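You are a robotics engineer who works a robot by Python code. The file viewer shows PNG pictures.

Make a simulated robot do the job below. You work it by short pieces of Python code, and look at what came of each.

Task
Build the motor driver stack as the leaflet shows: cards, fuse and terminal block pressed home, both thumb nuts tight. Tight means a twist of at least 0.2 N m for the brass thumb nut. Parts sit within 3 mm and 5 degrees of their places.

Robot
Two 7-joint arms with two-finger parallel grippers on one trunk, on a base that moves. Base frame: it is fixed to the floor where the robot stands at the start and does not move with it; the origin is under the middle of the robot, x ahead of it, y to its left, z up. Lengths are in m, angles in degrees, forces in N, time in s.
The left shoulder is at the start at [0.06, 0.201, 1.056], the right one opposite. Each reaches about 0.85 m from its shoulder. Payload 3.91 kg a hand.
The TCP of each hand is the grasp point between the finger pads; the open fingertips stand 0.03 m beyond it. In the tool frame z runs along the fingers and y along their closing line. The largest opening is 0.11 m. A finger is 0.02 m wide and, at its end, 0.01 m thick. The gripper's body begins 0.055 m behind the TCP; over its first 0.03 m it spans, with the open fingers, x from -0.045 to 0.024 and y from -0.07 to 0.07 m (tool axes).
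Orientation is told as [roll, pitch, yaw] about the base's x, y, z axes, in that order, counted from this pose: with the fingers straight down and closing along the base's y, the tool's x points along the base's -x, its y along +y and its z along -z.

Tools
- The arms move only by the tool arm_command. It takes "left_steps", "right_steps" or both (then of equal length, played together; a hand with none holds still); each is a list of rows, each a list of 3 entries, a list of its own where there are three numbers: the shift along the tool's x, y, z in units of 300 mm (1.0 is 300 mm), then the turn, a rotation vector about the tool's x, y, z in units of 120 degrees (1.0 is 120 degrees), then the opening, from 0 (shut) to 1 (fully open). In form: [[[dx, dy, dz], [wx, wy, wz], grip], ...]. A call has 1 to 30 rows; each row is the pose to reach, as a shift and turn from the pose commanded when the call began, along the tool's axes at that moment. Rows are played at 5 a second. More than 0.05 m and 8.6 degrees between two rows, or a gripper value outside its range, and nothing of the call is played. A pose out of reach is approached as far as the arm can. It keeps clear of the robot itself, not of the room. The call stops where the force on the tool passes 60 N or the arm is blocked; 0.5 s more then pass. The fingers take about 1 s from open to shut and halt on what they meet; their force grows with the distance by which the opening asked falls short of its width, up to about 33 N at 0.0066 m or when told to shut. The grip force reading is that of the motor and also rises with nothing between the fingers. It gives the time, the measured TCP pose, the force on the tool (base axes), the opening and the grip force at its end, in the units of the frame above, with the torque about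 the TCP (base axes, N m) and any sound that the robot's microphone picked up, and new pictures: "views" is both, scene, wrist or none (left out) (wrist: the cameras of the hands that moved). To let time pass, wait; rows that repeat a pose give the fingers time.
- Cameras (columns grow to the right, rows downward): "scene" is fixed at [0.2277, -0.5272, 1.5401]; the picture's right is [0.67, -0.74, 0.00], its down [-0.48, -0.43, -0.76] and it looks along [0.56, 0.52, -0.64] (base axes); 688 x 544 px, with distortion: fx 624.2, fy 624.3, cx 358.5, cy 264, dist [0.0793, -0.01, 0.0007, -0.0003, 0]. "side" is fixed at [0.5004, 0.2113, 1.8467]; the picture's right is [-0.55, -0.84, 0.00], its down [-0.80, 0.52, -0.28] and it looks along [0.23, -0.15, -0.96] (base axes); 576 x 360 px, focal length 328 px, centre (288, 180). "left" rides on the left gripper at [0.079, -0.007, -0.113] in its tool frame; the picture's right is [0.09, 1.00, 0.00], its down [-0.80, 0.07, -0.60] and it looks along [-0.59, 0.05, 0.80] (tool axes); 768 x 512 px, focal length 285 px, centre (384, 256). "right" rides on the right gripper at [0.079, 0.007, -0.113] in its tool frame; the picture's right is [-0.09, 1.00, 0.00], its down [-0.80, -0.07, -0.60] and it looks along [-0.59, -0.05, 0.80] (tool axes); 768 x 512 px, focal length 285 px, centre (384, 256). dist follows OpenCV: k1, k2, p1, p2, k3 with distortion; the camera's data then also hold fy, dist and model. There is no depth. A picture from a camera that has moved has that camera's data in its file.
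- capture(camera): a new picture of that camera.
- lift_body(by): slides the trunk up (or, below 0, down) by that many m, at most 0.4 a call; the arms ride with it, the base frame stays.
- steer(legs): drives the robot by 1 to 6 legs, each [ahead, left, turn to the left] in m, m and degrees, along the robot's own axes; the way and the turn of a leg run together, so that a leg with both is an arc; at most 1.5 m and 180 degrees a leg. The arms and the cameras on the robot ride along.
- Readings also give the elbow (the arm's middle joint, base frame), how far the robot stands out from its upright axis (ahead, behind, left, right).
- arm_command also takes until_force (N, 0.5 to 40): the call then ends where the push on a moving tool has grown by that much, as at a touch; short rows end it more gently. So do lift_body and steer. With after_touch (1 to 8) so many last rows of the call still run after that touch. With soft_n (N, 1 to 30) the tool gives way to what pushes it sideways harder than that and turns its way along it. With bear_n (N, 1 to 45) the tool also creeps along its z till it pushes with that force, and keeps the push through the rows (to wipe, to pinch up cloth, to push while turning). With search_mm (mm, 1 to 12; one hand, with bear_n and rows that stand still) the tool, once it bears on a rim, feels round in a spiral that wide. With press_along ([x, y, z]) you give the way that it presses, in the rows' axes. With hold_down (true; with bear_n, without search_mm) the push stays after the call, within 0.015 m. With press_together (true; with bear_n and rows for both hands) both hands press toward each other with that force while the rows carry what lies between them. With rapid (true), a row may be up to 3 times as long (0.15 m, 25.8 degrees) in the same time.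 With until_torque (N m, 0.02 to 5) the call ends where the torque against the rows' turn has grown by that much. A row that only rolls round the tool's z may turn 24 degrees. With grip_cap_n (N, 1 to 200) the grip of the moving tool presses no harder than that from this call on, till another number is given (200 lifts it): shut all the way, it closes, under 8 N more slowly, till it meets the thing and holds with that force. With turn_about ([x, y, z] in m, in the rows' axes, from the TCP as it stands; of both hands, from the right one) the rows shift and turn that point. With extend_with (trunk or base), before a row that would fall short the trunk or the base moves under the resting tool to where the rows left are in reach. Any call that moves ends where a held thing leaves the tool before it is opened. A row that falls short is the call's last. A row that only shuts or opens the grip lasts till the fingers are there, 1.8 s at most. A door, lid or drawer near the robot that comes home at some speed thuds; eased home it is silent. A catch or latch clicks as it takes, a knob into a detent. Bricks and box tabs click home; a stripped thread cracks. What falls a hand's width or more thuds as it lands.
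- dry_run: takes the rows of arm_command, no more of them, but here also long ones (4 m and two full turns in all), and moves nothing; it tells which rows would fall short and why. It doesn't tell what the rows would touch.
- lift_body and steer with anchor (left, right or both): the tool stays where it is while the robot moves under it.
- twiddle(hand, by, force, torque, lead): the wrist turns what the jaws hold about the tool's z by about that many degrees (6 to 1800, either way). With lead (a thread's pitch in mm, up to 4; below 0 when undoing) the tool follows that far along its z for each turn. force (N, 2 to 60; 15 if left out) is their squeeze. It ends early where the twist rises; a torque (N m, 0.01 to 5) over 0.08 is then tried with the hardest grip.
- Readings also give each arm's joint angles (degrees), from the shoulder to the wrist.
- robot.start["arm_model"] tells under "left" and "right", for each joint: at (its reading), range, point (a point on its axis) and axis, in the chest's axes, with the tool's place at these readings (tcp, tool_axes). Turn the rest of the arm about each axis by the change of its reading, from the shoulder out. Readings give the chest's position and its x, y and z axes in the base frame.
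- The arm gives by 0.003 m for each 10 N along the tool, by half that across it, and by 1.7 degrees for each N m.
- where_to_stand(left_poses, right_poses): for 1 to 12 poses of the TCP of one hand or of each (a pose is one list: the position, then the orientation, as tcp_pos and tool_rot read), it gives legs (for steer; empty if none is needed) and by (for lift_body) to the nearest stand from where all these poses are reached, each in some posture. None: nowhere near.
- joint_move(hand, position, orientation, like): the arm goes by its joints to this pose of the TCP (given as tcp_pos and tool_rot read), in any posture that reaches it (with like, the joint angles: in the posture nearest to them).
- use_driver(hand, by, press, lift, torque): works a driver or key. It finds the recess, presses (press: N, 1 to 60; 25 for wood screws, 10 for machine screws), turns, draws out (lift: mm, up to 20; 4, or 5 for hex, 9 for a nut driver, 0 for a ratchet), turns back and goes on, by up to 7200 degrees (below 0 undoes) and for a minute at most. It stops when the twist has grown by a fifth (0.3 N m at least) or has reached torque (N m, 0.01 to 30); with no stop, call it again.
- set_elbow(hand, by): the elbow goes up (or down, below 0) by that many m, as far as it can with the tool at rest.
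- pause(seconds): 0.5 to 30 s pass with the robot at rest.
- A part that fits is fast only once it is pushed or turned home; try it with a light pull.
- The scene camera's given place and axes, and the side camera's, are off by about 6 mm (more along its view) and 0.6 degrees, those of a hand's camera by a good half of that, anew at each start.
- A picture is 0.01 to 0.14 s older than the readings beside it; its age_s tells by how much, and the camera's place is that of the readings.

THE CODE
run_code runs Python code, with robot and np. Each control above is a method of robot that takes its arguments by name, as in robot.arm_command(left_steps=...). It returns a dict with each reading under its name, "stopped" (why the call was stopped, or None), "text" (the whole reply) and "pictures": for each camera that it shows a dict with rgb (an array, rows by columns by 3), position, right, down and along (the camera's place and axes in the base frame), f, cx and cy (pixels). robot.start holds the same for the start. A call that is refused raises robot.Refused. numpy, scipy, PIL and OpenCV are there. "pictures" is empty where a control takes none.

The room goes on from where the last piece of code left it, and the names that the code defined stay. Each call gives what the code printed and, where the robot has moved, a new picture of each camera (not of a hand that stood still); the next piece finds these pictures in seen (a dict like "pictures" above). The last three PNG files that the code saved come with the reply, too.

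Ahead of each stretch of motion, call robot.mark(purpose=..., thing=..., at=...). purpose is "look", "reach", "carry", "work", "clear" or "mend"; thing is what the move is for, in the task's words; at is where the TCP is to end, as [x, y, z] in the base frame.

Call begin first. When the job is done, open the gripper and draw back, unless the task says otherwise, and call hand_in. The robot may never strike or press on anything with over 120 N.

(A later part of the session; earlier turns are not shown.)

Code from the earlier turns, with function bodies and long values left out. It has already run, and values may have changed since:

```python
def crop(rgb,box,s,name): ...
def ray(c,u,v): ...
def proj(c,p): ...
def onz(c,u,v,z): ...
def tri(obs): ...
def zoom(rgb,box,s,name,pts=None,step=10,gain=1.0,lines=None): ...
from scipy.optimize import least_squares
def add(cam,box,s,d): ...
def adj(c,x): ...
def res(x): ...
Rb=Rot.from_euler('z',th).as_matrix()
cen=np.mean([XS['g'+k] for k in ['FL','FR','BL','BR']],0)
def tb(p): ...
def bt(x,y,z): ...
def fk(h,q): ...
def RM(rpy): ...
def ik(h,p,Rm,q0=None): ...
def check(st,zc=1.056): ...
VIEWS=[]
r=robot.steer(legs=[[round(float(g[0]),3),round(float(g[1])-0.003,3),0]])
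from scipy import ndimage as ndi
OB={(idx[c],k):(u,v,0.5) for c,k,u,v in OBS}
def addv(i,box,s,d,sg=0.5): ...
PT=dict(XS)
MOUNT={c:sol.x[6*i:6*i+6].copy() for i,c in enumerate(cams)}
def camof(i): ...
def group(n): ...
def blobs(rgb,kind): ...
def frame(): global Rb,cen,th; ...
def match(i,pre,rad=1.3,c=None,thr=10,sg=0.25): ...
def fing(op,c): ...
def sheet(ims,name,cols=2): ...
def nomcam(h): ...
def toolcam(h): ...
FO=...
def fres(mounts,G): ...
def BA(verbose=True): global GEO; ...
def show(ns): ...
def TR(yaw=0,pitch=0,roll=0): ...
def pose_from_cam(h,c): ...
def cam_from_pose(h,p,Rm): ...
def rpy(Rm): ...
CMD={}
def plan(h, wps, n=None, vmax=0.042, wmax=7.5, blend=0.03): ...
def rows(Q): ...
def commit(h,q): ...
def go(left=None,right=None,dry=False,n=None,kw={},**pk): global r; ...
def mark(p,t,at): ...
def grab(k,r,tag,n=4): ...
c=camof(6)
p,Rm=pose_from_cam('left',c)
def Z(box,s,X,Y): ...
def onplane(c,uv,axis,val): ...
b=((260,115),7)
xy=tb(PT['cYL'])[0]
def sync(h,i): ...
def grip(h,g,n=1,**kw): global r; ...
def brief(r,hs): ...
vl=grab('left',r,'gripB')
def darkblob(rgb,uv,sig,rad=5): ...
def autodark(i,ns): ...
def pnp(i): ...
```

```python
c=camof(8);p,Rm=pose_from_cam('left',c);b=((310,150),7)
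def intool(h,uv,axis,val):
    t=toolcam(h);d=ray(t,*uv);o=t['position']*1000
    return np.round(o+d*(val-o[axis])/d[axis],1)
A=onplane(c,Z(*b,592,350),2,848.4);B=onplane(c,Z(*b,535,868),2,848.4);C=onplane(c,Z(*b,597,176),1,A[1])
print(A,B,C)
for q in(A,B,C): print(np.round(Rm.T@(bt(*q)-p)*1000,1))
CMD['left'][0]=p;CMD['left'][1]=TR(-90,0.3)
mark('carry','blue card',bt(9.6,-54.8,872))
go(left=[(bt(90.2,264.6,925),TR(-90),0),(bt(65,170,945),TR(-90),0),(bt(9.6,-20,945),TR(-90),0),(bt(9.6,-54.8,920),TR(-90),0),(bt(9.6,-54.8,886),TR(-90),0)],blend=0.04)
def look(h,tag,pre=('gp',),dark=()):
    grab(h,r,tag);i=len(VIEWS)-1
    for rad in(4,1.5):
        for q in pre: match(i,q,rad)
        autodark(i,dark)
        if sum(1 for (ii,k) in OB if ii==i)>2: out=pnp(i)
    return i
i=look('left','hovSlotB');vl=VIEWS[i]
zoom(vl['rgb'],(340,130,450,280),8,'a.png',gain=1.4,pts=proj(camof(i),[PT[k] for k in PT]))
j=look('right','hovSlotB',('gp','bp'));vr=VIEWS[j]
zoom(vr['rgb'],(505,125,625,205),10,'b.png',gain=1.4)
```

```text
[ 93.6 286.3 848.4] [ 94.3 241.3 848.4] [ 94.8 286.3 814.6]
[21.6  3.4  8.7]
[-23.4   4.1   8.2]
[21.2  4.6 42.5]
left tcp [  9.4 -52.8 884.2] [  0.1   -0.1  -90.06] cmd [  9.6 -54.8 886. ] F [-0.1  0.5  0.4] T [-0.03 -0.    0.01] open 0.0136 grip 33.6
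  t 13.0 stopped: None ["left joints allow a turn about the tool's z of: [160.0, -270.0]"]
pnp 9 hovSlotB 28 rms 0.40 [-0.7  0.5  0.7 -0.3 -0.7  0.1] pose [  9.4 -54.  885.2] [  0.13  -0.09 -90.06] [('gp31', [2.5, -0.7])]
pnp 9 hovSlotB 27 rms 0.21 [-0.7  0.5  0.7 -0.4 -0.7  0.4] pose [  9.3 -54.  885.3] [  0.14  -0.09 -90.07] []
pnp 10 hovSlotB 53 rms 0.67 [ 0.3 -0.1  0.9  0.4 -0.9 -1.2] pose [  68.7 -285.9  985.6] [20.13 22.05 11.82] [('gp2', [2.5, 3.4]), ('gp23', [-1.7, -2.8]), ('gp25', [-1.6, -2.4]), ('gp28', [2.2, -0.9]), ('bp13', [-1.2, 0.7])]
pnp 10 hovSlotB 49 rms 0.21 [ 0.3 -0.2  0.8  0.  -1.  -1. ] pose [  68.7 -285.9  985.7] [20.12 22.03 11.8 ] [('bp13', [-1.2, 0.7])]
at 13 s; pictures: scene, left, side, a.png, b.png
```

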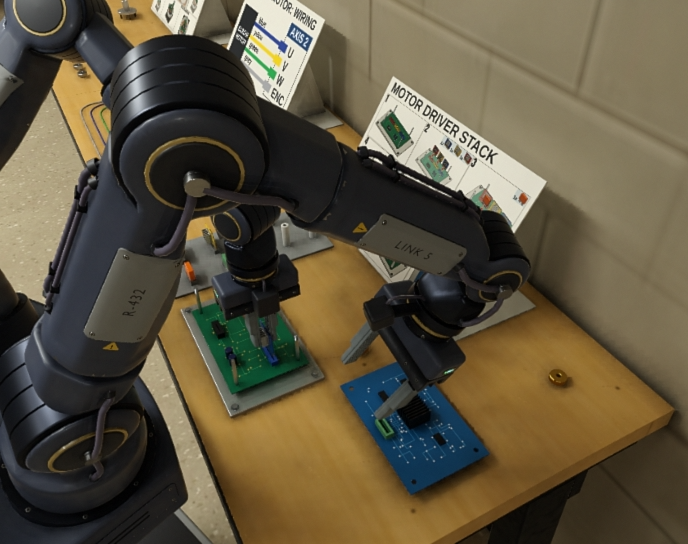

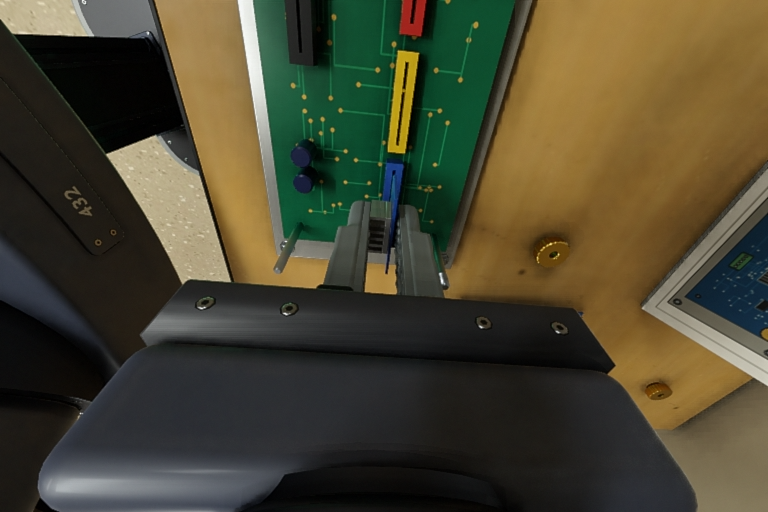

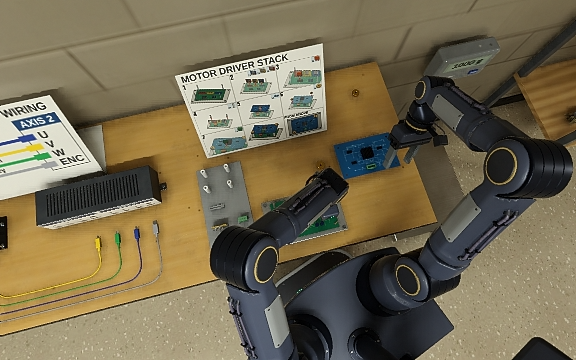

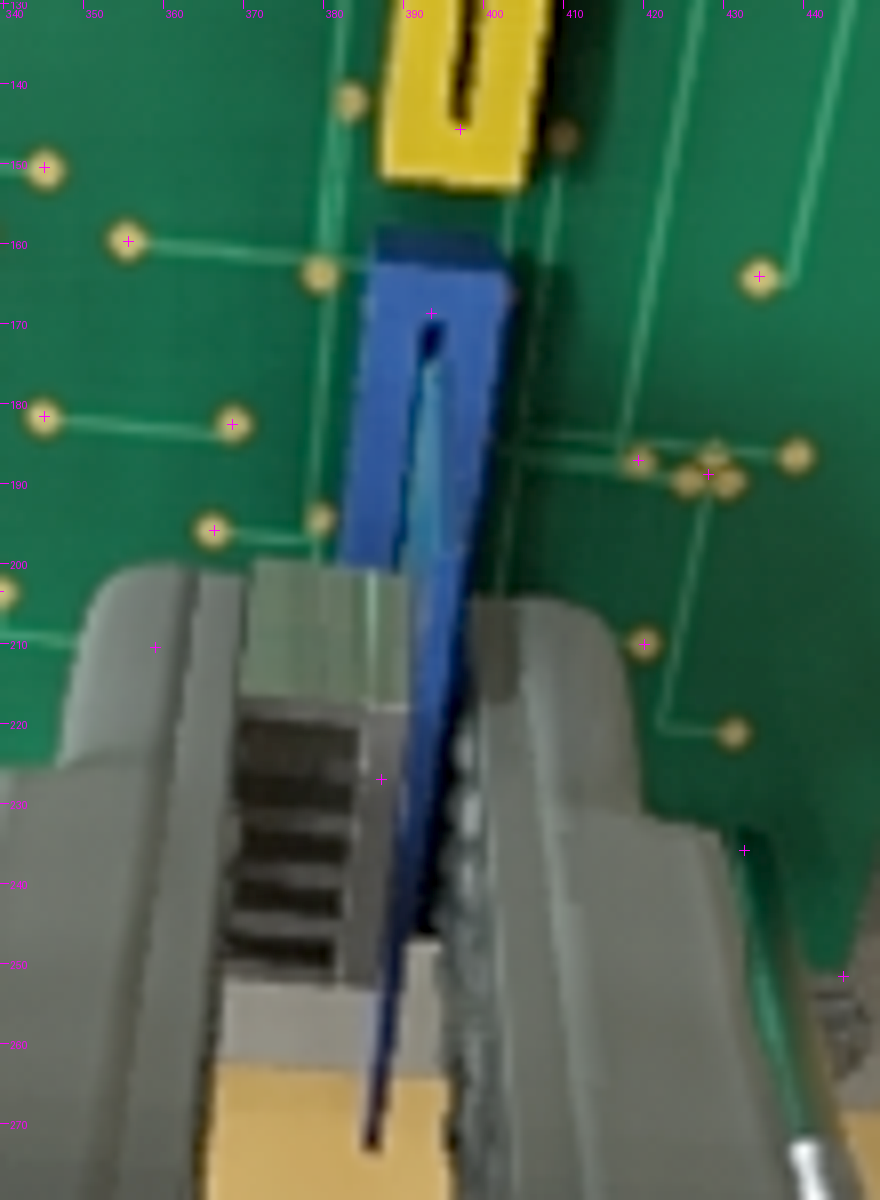

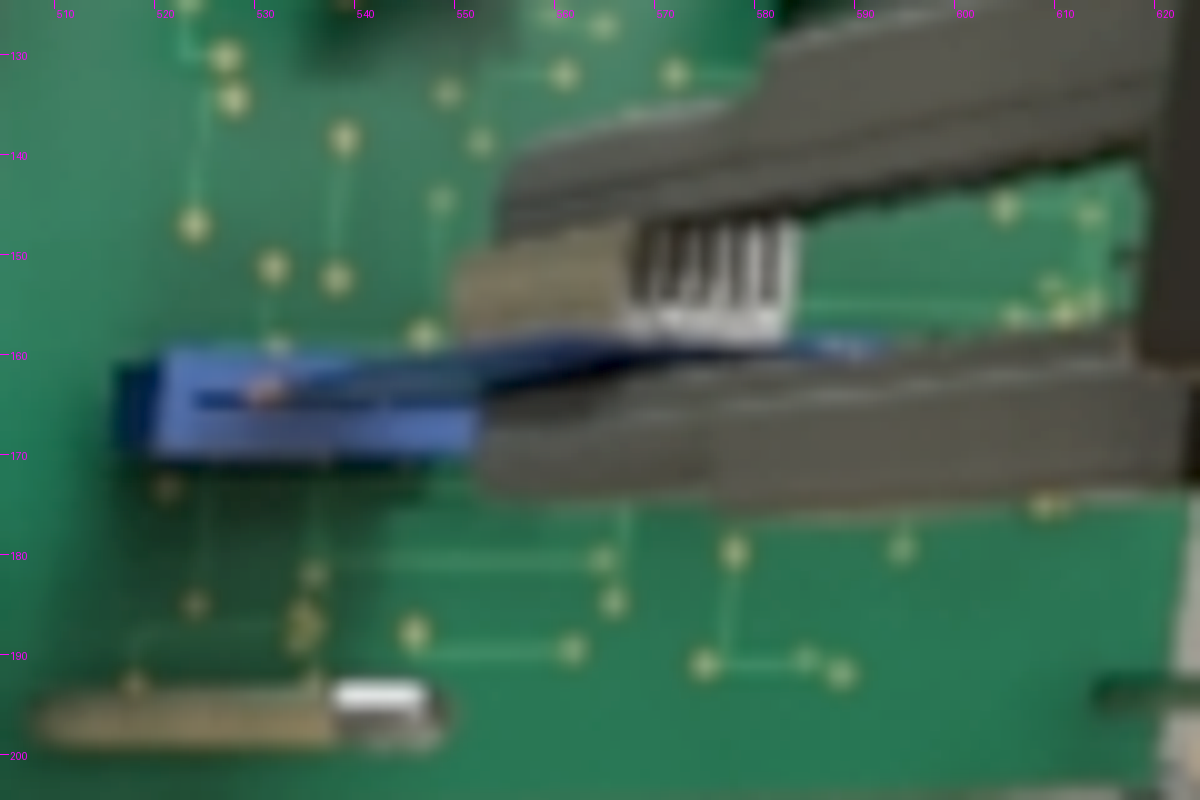

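```python
vl=VIEWS[9]
zoom(vl['rgb'],(275,0,445,180),7,'a.png',gain=1.7,pts=proj(camof(9),[PT[k] for k in PT]))
zoom(vl['rgb'],(378,155,412,215),20,'b.png',gain=1.4,step=5)
sheet([zoom(vl['rgb'],b_,6,None,gain=1.3,pts=proj(camof(9),[PT[k] for k in PT])) for b_ in[(255,200,335,290),(410,210,490,300),(505,215,585,295),(620,350,700,430)]],'c.png')
```

```text
at 13 s; pictures: a.png, b.png, c.png
```

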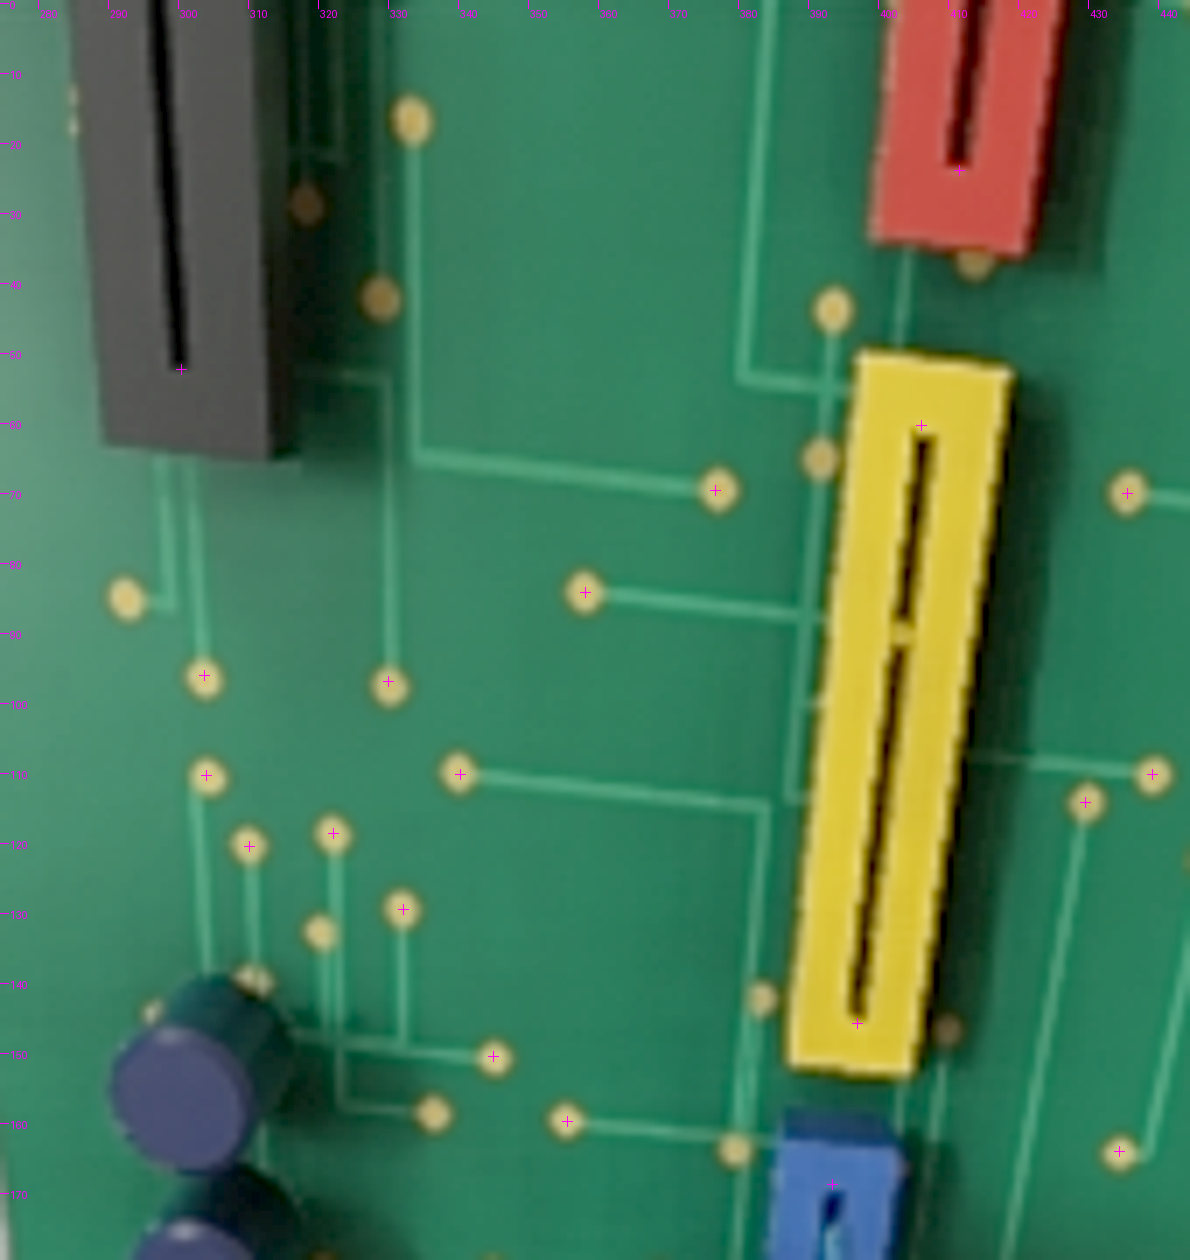

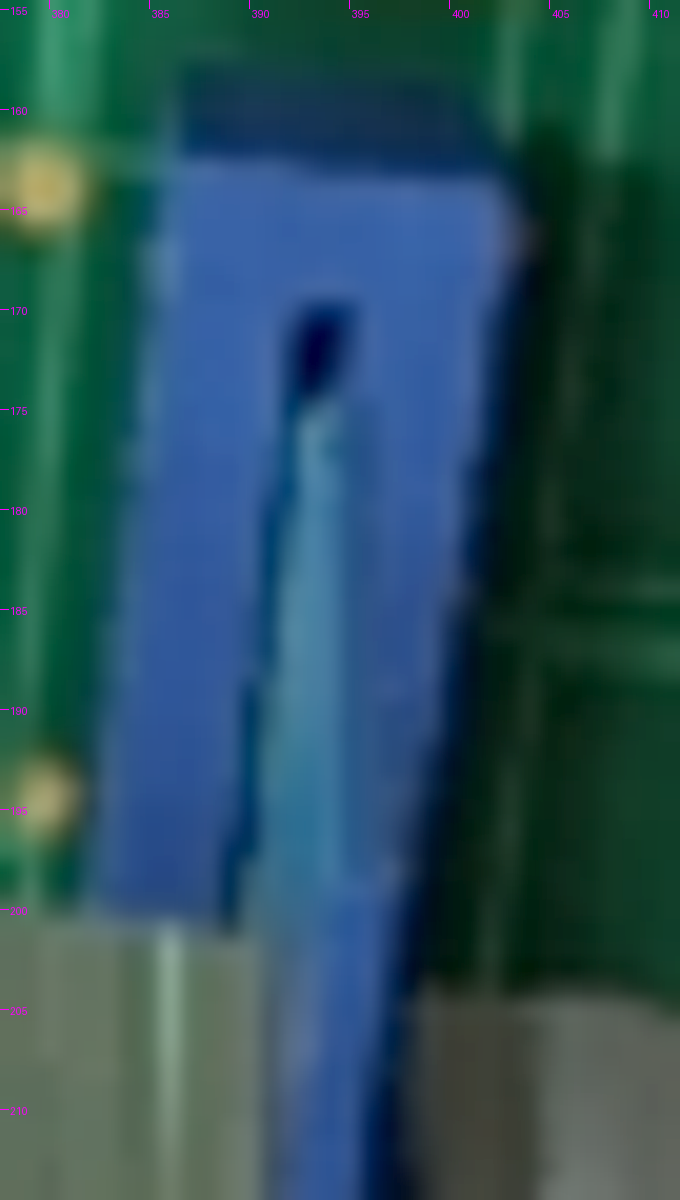

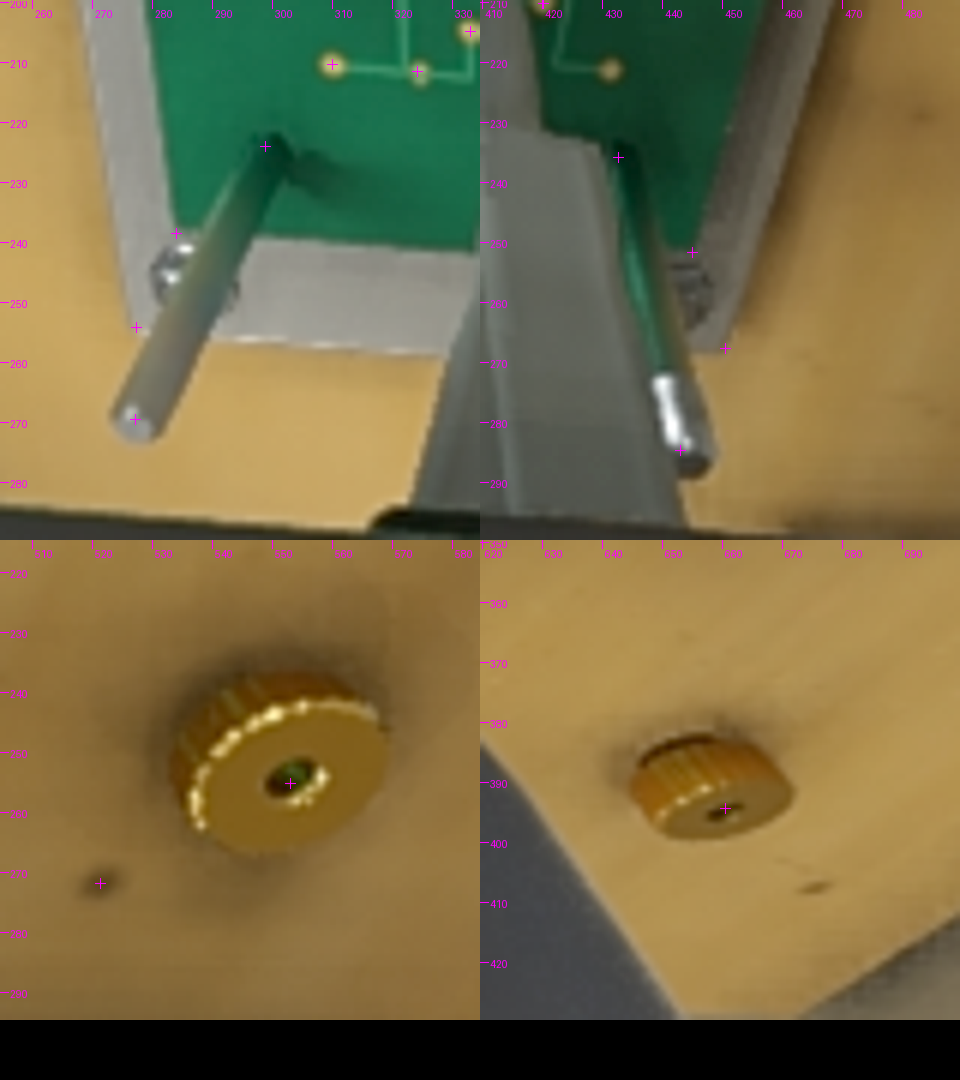

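```python
for (i,k) in list(OB):
    if k[:3] in('blu','yel','red') or k[:2] in('fu','st','sb'): OB[(i,k)]=OB[(i,k)][:2]+(0.8,)
addv(9,(275,0),7,dict(redR=(958,167),yelL=(925,434),yelR=(857,1016),fuR=(179,370)),0.3)
addv(9,(378,155),20,dict(bluL=(322,300)),0.3)
addv(9,(255,200),6,dict(stFR=(134,424),sbFR=(268,150)),0.5)
addv(9,(410,210),6,dict(stBR=(692-480,460)),0.5)
addv(9,(505,215),6,dict(nut1=(293,781-540),dot=(101,883-540)),0.4)
addv(9,(620,350),6,dict(nut2=(724-480,812-540)),0.4)
OB.pop((1,'gp31'),None)
for i in range(len(VIEWS)): OB.pop((i,'gp31'),None)
print(tb(PT.pop('gp31')))
BA(False);frame();show(['bluL','bluR','yelL','yelR','redL','redR','fuL','fuR','stFR','sbFR','stBR','sbBR','stFL','stBL','nut1','nut2'])
c=camof(9);p,Rm=pose_from_cam('left',c);print(tb(p),rpy(Rm))
for uv,ax,val in[((393.8,174.8),0,21.4),((393.6,199.2),0,21.5),((386.0,273.2),0,-23.5)]:
    q=intool('left',uv,ax,val);print(q,tb(p+Rm@q/1000))
cr=camof(10);b=((505,125),10)
print('from right cam',onplane(cr,Z(*b,250,392),1,-54.9-20),onplane(cr,Z(*b,282,388),1,-54.9-22.5),onplane(cr,Z(*b,250,392),2,835))
```

```text
[ 38.8 -48.4 820.6]
scene [ 1.   1.1 -4.7  8.6  0.1  0.8] [1.4 1.3 1.5 1.2 1.3 1. ]
side [ 0.2  1.4 -1.2 -4.1  4.   1.7] [3.  3.2 1.9 3.  2.7 1.4]
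left [  0.8   1.1  -1.6   4.1  -0.2 -11.3] [0.2 0.5 0.8 1.2 1.  0.7]
right [-2.1  0.8  9.4  3.5 -0.2  5.5] [0.1 0.5 0.8 1.1 0.8 0.6]
{'b': 816.4, 'card': 848.2, 'dot': 800.4, 'fu': 831.0, 'fz': 838.2, 'g': 820.5, 'nut': 813.4, 'p': 806.8, 'slot': 828.9, 'sp': 852.8, 't': 805.6, 'tm': 832.3}
GEO [  1.    9.5  29.6  22.6 -64.2  25.6  46.6] finger res 0.73 [ 0.7 -0.5 -0.4 -0.5]
yaw -18.95372993165375 [0.6192 0.0686 0.8204]
bluL [ 13.8 -34.7 828.9]; bluR [ 14.2 -75.4 828.9]; yelL [ 14.   20.  828.9]; yelR [ 14.1 -20.  828.9]; redL [ 14.   75.6 828.9]; redR [ 14.1  34.8 828.9]; fuL [-38.5  41.5 831. ]; fuR [-37.9  18.8 831. ]; stFR [-49.1 -84.4 872.9]; sbFR [-49.2 -84.4 820.5]; stBR [ 48.8 -84.9 875.2]; sbBR [ 49.1 -84.6 820.5]; stFL [-49.1  85.  876.2]; stBL [ 48.4  84.6 872. ]; nut1 [151.4 -97.2 813.4]; nut2 [ 381.4 -292.7  813.4]
[  9.3 -53.8 885.2] [  0.14  -0.08 -90.06]
[21.4  3.9 41.5] [ 13.4 -32.5 843.7]
[21.5  3.1  9.2] [ 12.5 -32.4 876. ]
[-23.5   4.1   8.7] [ 13.4 -77.4 876.6]
from right cam [ 14.  -74.9 837.4] [ 14.5 -77.4 844.6] [ 13.8 -72.7 835. ]
at 13 s; pictures: none, as the robot has not moved
```

```python
CMD['left'][0]=p
mark('carry','blue card',bt(9.7,-53.8,870))
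Rk=CMD['left'][1]
go(left=[(bt(9.7,-53.8,881),Rk,0),(bt(9.7,-53.8,868),Rk,0)],n=8,blend=0.002,kw=dict(until_force=5))
i=look('left','touchB');j=look('right','touchB',('gp','bp'))
def pair(i,j,bl=(345,140,445,280),br=(505,125,625,205)):
    zoom(VIEWS[i]['rgb'],bl,7,'a.png',gain=1.4);zoom(VIEWS[j]['rgb'],br,8,'b.png',gain=1.4)
pair(i,j)
```

```text
left tcp [ 10.  -52.9 872.2] [ -0.1    0.3  -89.95] cmd [  9.7 -53.8 868. ] F [-0.9 -0.  -0.9] T [ 0.02  0.01 -0.02] open 0.0135 grip 33.1
  t 15.1 stopped: stopped in row 8 (left hand): the force on the tool changed by as much as was asked; the commanded pose now lies on the row's line, as far along as the tool got ["left joints allow a turn about the tool's z of: [160.0, -270.0]", 'heard: snap', "stopped in row 8 (left hand): the force on the tool changed by as much as was asked; the commanded pose now lies on the row's line, as far along as the tool got"]
pnp 11 touchB 27 rms 0.45 [ 0.2  0.2  1.5 -0.6 -0.2  0.6] pose [  9.8 -54.  870.8] [ -0.1    0.22 -90.04] [('gp17', [-1.7, 2.7])]
pnp 11 touchB 26 rms 0.12 [ 0.2  0.2  1.6 -0.4 -0.2  0.4] pose [  9.8 -54.  870.7] [ -0.1    0.23 -90.04] []
pnp 12 touchB 44 rms 0.54 [ 0.1  0.1  0.8  0.5 -0.4 -0.5] pose [  68.7 -286.3  985.7] [20.18 22.07 11.81] [('gp2', [3.6, -2.7]), ('bp13', [1.0, -1.6])]
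pnp 12 touchB 42 rms 0.15 [ 0.1 -0.   0.7  0.  -0.6 -0.6] pose [  68.6 -286.3  985.8] [20.16 22.05 11.8 ] []
at 15 s; pictures: scene, left, side, a.png, b.png
```

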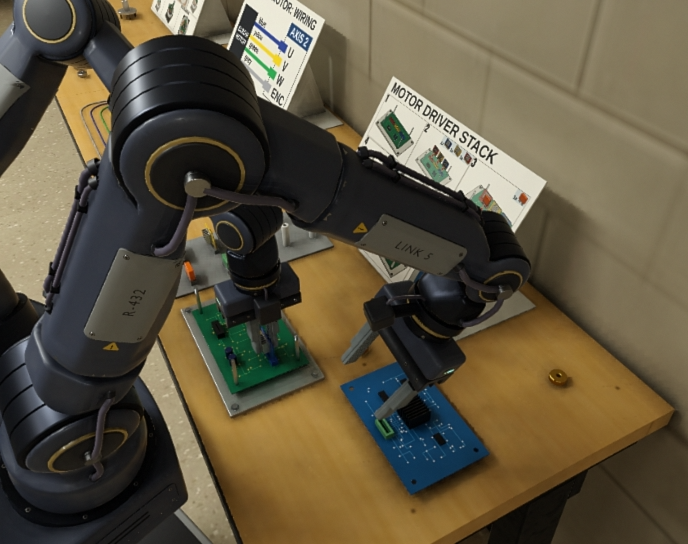

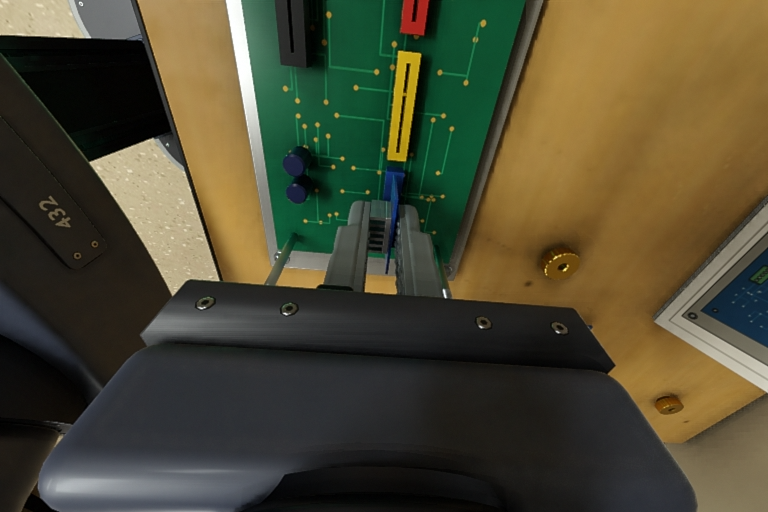

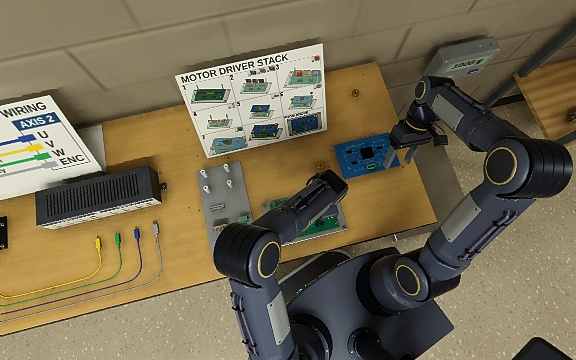

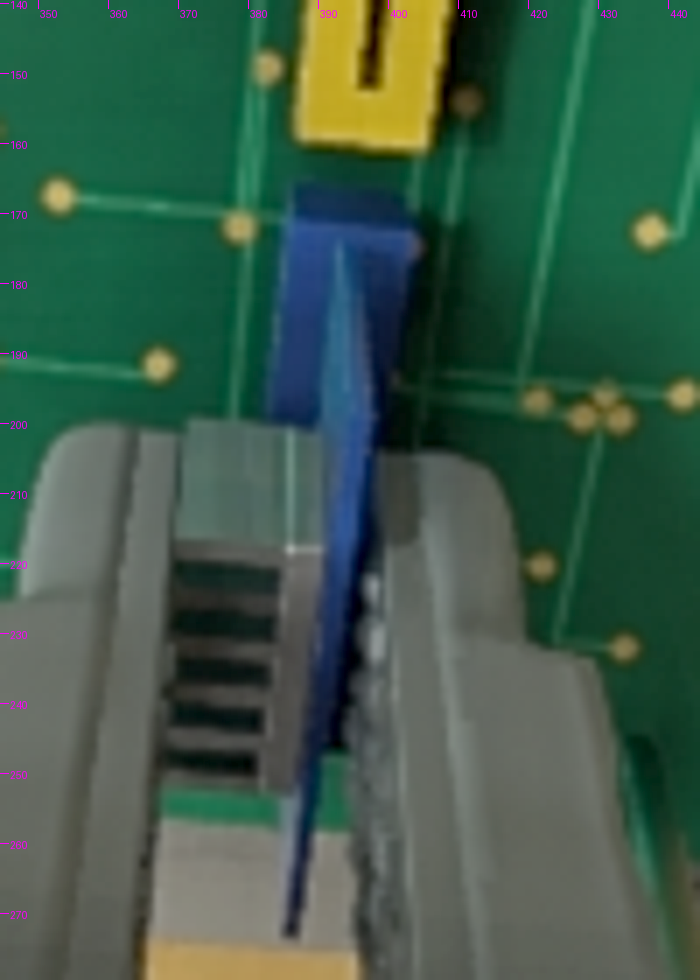

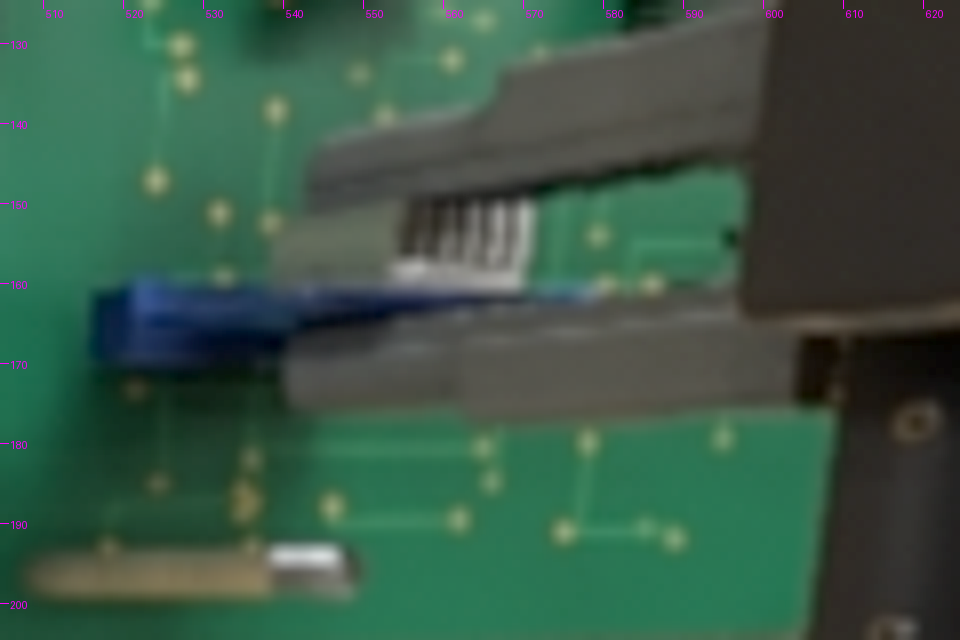

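```python
p,Rm=pose_from_cam('left',camof(11));CMD['left'][0]=p
mark('work','blue card',p)
r=robot.arm_command(left_steps=[[[0,0,0],[0,0,0],0]]*4,bear_n=15);brief(r,['left'])
i=look('left','pressB')
```

```text
left tcp [  9.9 -52.9 872.1] [  0.1    0.2  -89.95] cmd [  9.8 -54.  870.7] F [-4.4  2.4 13.7] T [0.15 0.18 0.02] open 0.0135 grip 33.7
  t 16.0 stopped: None ["left joints allow a turn about the tool's z of: [160.0, -270.0]"]
pnp 13 pressB 26 rms 0.11 [-0.8 -0.  -0.1 -0.  -0.7  0.8] pose [  9.7 -54.1 870.7] [  0.13   0.28 -90.01] []
pnp 13 pressB 26 rms 0.11 [-0.8 -0.  -0.1 -0.  -0.7  0.8] pose [  9.7 -54.1 870.7] [  0.13   0.28 -90.01] []
at 16 s; pictures: scene, side
```

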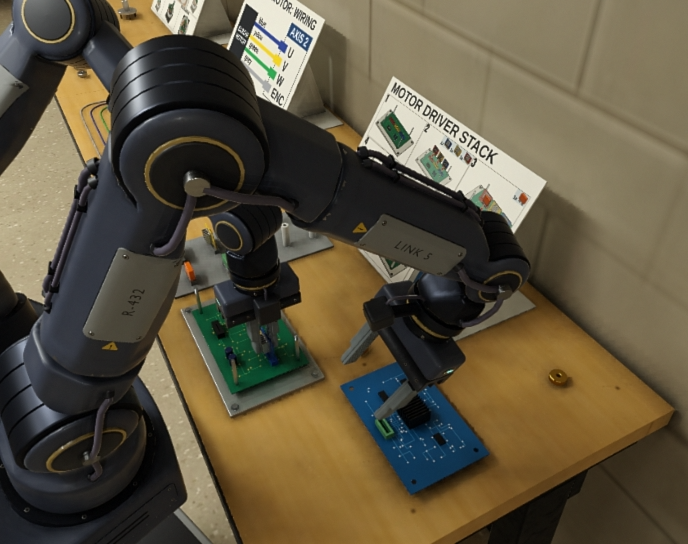

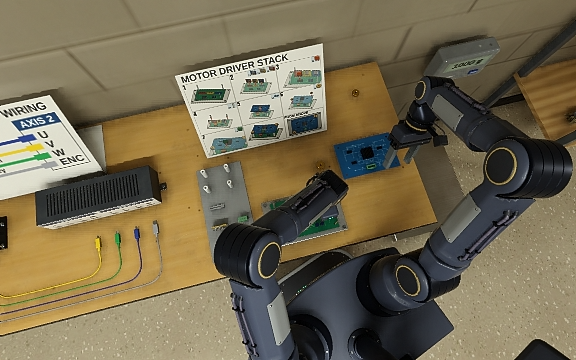

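```python
mark('clear','blue card',bt(9.7,-54,920))
grip('left',0.24)
i=look('left','relB');sync('left',i)
mark('reach','yellow card',bt(25.4,264.4,856.5))
go(left=[(bt(9.7,-54,915),TR(-90),0.24),(bt(12,100,922),TR(-90),0.25),(bt(25.4,264.4,915),TR(-90),0.25),(bt(25.4,264.4,857),TR(-90),0.24)],blend=0.04)
DK=['dot2','dot3','dot4','dot5','spFL','spBL','spFR','spBR']
i=look('left','atY',(),DK[:6]);vl=VIEWS[i]
zoom(vl['rgb'],(310,150,470,310),6,'a.png',gain=1.3,pts=proj(camof(i),[PT[k] for k in PT]))
```

```text
left tcp [  9.1 -52.6 870. ] [  0.2    0.1  -89.95] cmd [  9.8 -54.  870.7] F [ 0.5 -0.3 -0.4] T [-0.02  0.02  0.  ] open 0.0266 grip 0.1
  t 17.8 stopped: None ["left joints allow a turn about the tool's z of: [160.0, -270.0]"]
sync left true [  7.9 -51.9 869.4] [  0.21   0.28 -90.11] cmd was [  9.8 -54.  870.7] [  0.     0.   -89.99]
left tcp [ 26.7 264.5 849.9] [ -0.    -0.4  -89.95] cmd [ 25.4 264.4 857. ] F [-0.   0.7 -0.2] T [0.02 0.01 0.02] open 0.0266 grip 0.0
  t 21.4 stopped: None ["left joints allow a turn about the tool's z of: [110.0, -320.0]"]
pnp 15 atY 4 rms 0.11 [-1.2  1.5  0.2 -0.3 -0.   0. ] pose [ 25.3 263.7 850.8] [ -0.07  -0.32 -89.98] []
pnp 15 atY 4 rms 0.11 [-1.2  1.5  0.2 -0.3 -0.   0. ] pose [ 25.3 263.7 850.8] [ -0.07  -0.32 -89.98] []
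at 21 s; pictures: scene, left, side, a.png
```

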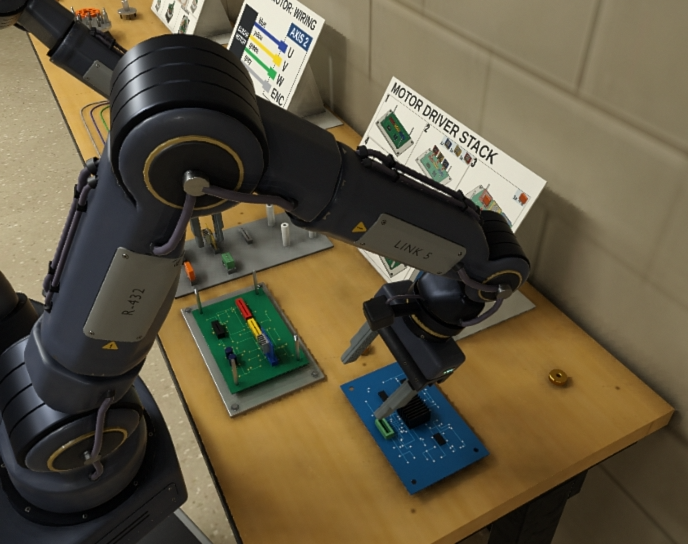

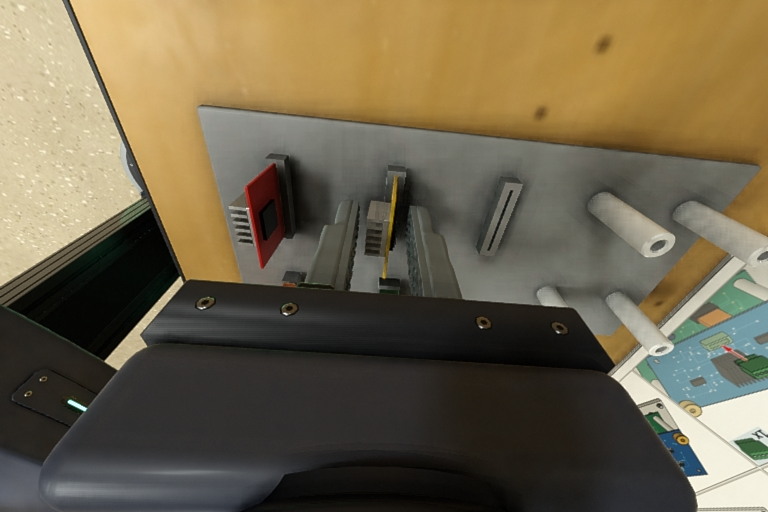

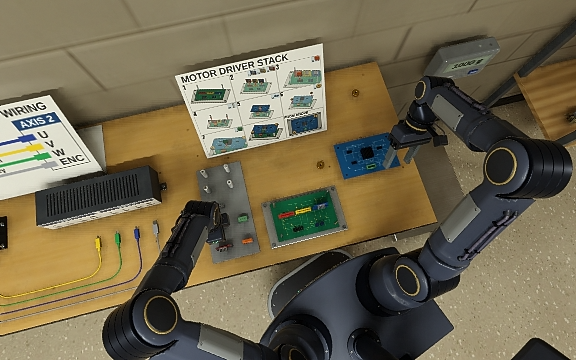

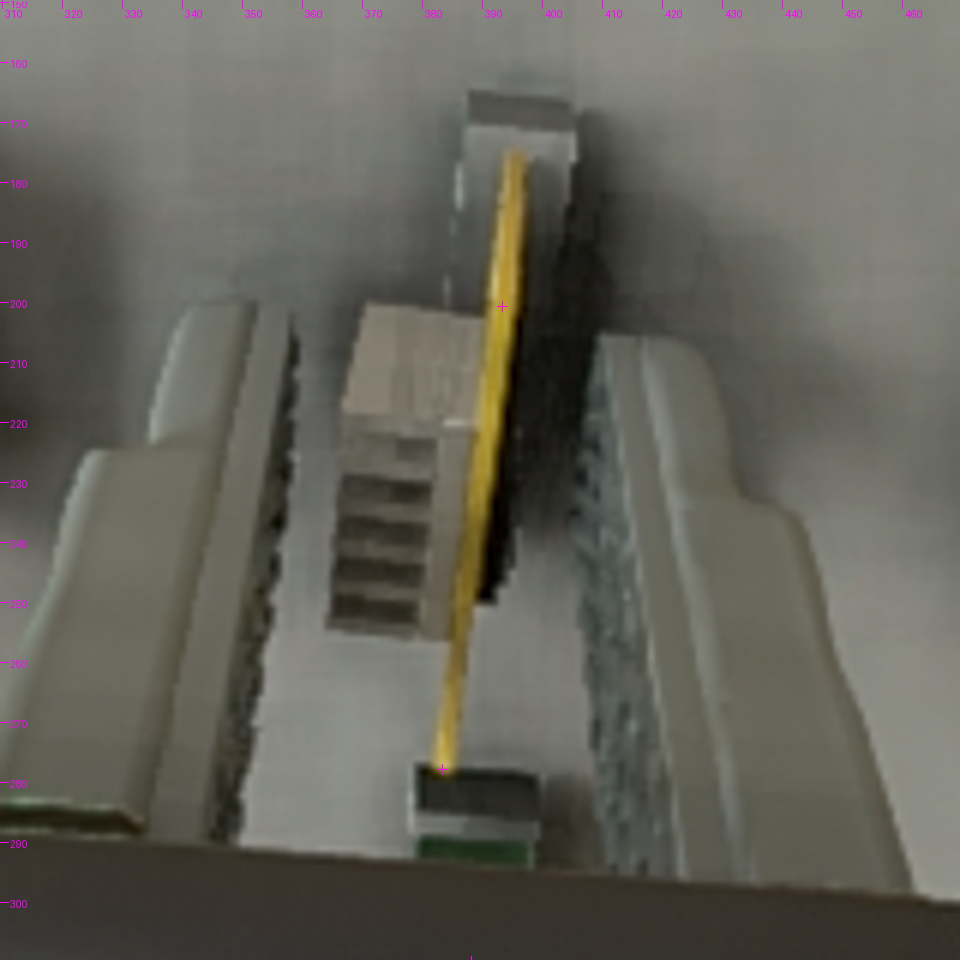

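```python
def robust(i,pre):
    v=VIEWS[i]
    if 'B' not in v: v['B']=blobs(v['rgb'],'g')
    B=v['B'];B=B[B[:,2]>10];X=np.array([PT[k] for k in PT if k.startswith(pre)])
    from scipy.spatial import cKDTree
    T=cKDTree(B[:,:2]);c=camof(i);best=(-1,None)
    for dz in np.arange(-6,6.1,1.5):
      for dx in np.arange(-4,4.1,.7):
        for dy in np.arange(-4,4.1,.7):
            d=dict(c);o=np.array([dx,dy,dz])/1000;d['position']=c['position']+o
            s=np.exp(-T.query(proj(d,X))[0]**2/2).sum()
            if s>best[0]: best=(s,o)
    v['d']=v['d']+np.r_[[best[1]@c[a] for a in('right','down','along')],0,0,0];return best
def look(h,tag,pre=('gp',),dark=()):
    grab(h,r,tag);i=len(VIEWS)-1
    if pre: robust(i,tuple(pre))
    for rad in(2,1.2):
        for q in pre: match(i,q,rad)
        autodark(i,dark)
        n=sum(1 for (ii,k) in OB if ii==i)
        if n>2:
            if rad==2:
                import io,contextlib
                with contextlib.redirect_stdout(io.StringIO()): pnp(i)
            else: pnp(i)
        else: print('TOO FEW POINTS',n)
    return i
print(robust(14,('gp',)),match(14,'gp',2));pnp(14);print(VIEWS[14]['c']['age_s'])
sheet([zoom(VIEWS[k]['rgb'],(280,100,480,300),3,None,gain=1.3,pts=proj(camof(k),[PT[k] for k in PT])) for k in(13,14)],'a.png')
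```

```text
(np.float64(23.66244024039244), array([ 0.0009, -0.0026,  0.0015])) 26
pnp 14 relB 26 rms 0.13 [ 1.3  2.4  0.2 -0.9  1.1 -2. ] pose [  9.5 -53.9 870.7] [  0.21   0.23 -89.98] []
0.109
at 21 s; pictures: a.png
```

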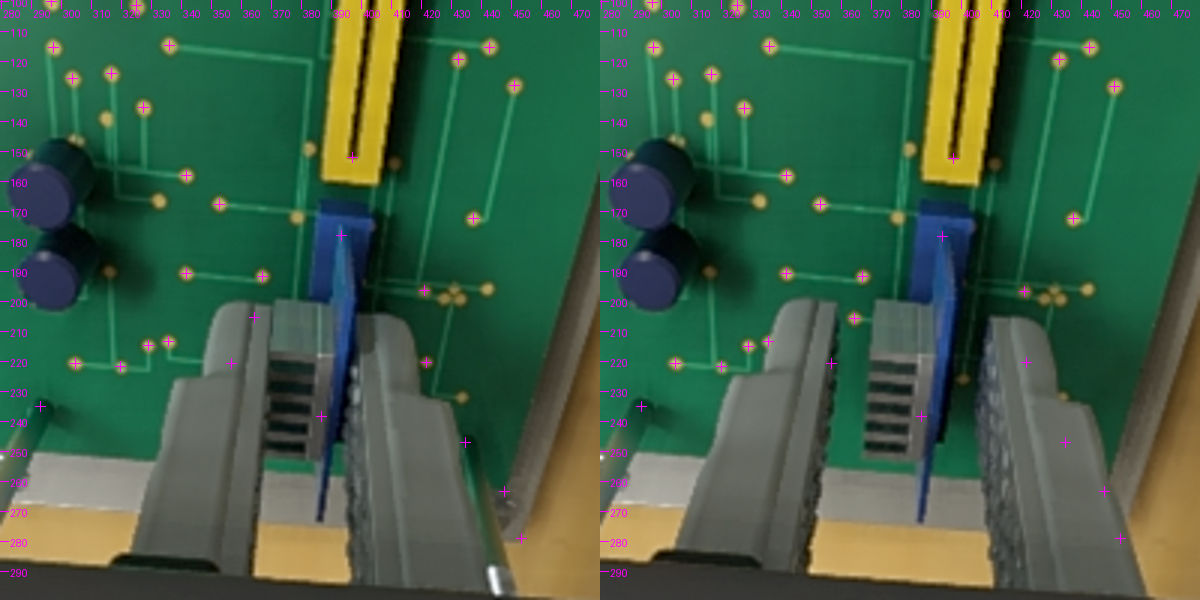

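```python
sync('left',15)
grip('left',0)
i=look('left','gripY',(),DK[:6]);vl=VIEWS[i]
def colorline(rgb,rows_,x0,x1,fn):
    out=[]
    for y in rows_:
        w=np.clip(fn(rgb[y,x0:x1].astype(float)),0,None);w=np.where(w>0.3*w.max(),w,0)
        out.append((y,round(float((w*np.arange(x0,x1)).sum()/max(w.sum(),1e-9)),2),round(float(w.sum()/max(w.max(),1e-9)),1)))
    return out
zoom(vl['rgb'],(360,160,420,290),9,'a.png',gain=1.3,step=5)
```

```text
sync left true [ 25.3 263.7 850.8] [ -0.07  -0.32 -89.98] cmd was [ 25.4 264.4 857. ] [  0.   0. -90.]
left tcp [ 26.4 264.  850.3] [ -0.1   -0.3  -89.95] cmd [ 25.3 263.7 850.8] F [-0.4 -0.6 -0.4] T [0.01 0.01 0.01] open 0.0137 grip 33.2
  t 22.2 stopped: None ["left joints allow a turn about the tool's z of: [110.0, -320.0]"]
pnp 16 gripY 4 rms 0.13 [-0.7  1.3  0.7 -0.4  0.2 -0.1] pose [ 25.5 263.  850.8] [ -0.12  -0.33 -89.99] []
at 22 s; pictures: scene, left, side, a.png
```

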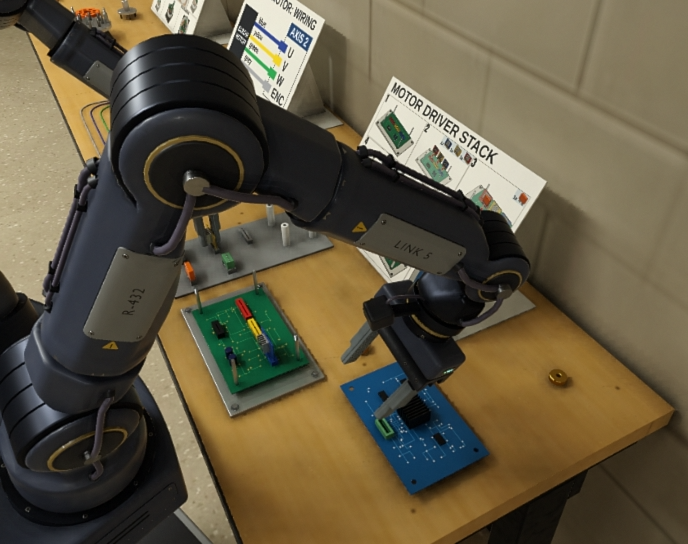

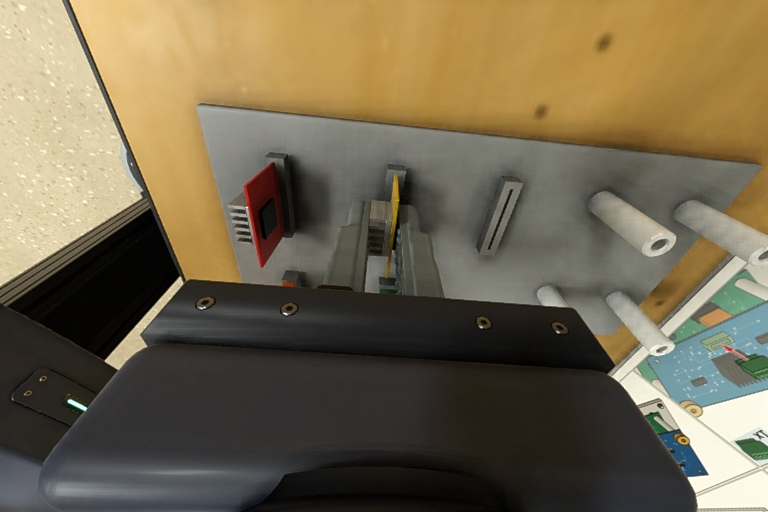

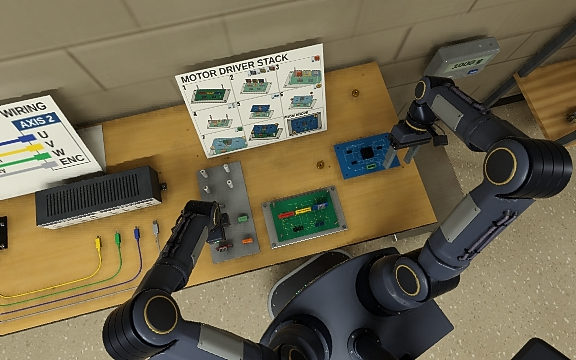

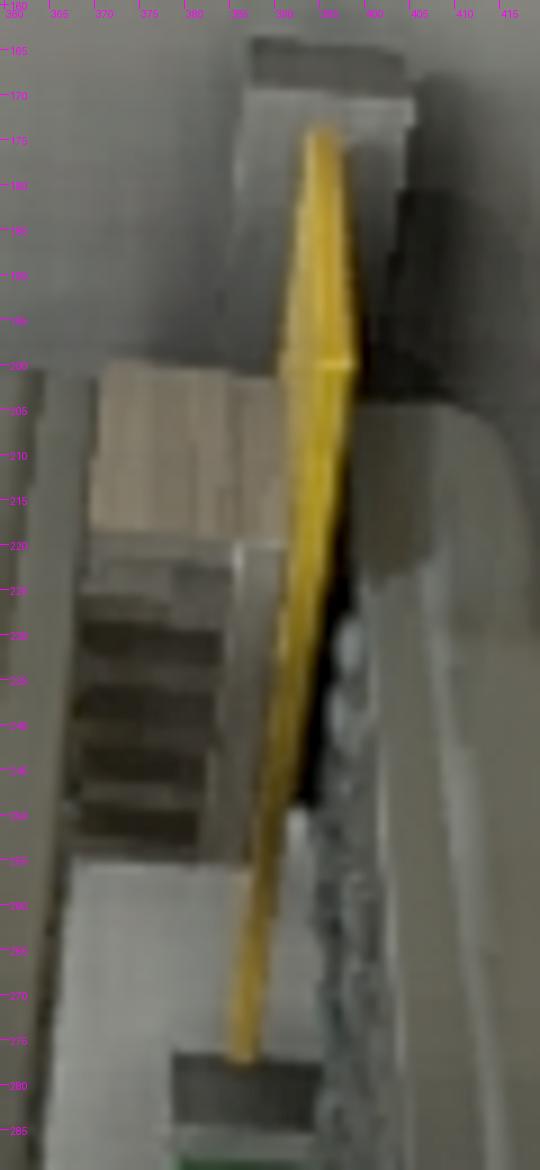

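```python
def cardfit(i,nt,ft,ns,ztop=848.2):
    c=camof(i);p,Rm=pose_from_cam('left',c)
    A=onplane(c,nt,2,ztop);B=onplane(c,ft,2,ztop);C=onplane(c,ns,1,A[1])
    T=[Rm.T@(bt(*q)-p)*1000 for q in(A,B,C)];print(A,B,C,np.round(T,1).tolist())
    return np.array([(T[0][0]+T[1][0])/2,np.mean([t[1] for t in T]),(T[0][2]+T[1][2])/2+40.5])
cb=cardfit(16,(396.9,199.8),(386.4,277.6),(395.4,173.7));print(cb)
def tcp_for(q,Rm,X,Y,Zz): return bt(X,Y,Zz)-Rm@np.array(q)/1000
sync('left',16)
hv=tcp_for(cb,TR(-90),14.05,0,835);x,y,z=tb(hv);print(x,y,z)
mark('carry','yellow card',hv-[0,0,.013])
go(left=[(bt(25.4,263,900),TR(-90),0),(bt(12,150,912),TR(-90),0),(bt(x,y+10,912),TR(-90),0),(bt(x,y,900),TR(-90),0),(hv,TR(-90),0)],blend=0.03)
i=look('left','hovSlotY');j=look('right','hovSlotY',('gp','bp'))
p,Rm=pose_from_cam('left',camof(i));print('card bottom',tb(p+Rm@cb/1000))
pair(i,j,br=(535,125,655,205))
```

```text
[ 29.6 287.4 848.2] [ 29.6 241.4 848.2] [ 29.7 287.4 816. ] [[24.4, 4.1, 2.4], [-21.6, 4.1, 2.7], [24.6, 4.3, 34.6]]
[ 1.4266  4.1423 43.0427]
sync left true [ 25.5 263.  850.8] [ -0.12  -0.33 -89.99] cmd was [ 25.3 263.7 850.8] [ -0.07  -0.32 -89.98]
9.9 -1.4 878.0
left tcp [ 11.2  -1.9 877.9] [ -0.1   -0.3  -89.95] cmd [  9.9  -1.4 878. ] F [ 0.4  0.  -1.3] T [ 0.    0.   -0.03] open 0.0136 grip 32.9
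  t 24.8 stopped: None ["left joints allow a turn about the tool's z of: [150.0, -280.0]"]
pnp 17 hovSlotY 26 rms 0.25 [ 0.2 -0.2  0.4  0.1  1.8 -0.5] pose [ 10.8  -3.2 878.4] [ -0.08  -0.18 -89.92] []
pnp 18 hovSlotY 44 rms 0.12 [ 0.2  0.   0.7 -0.  -0.8 -0.7] pose [  68.6 -286.2  985.8] [20.14 22.04 11.8 ] []
card bottom [ 14.9  -1.9 835.4]
at 25 s; pictures: scene, left, side, a.png, b.png
```

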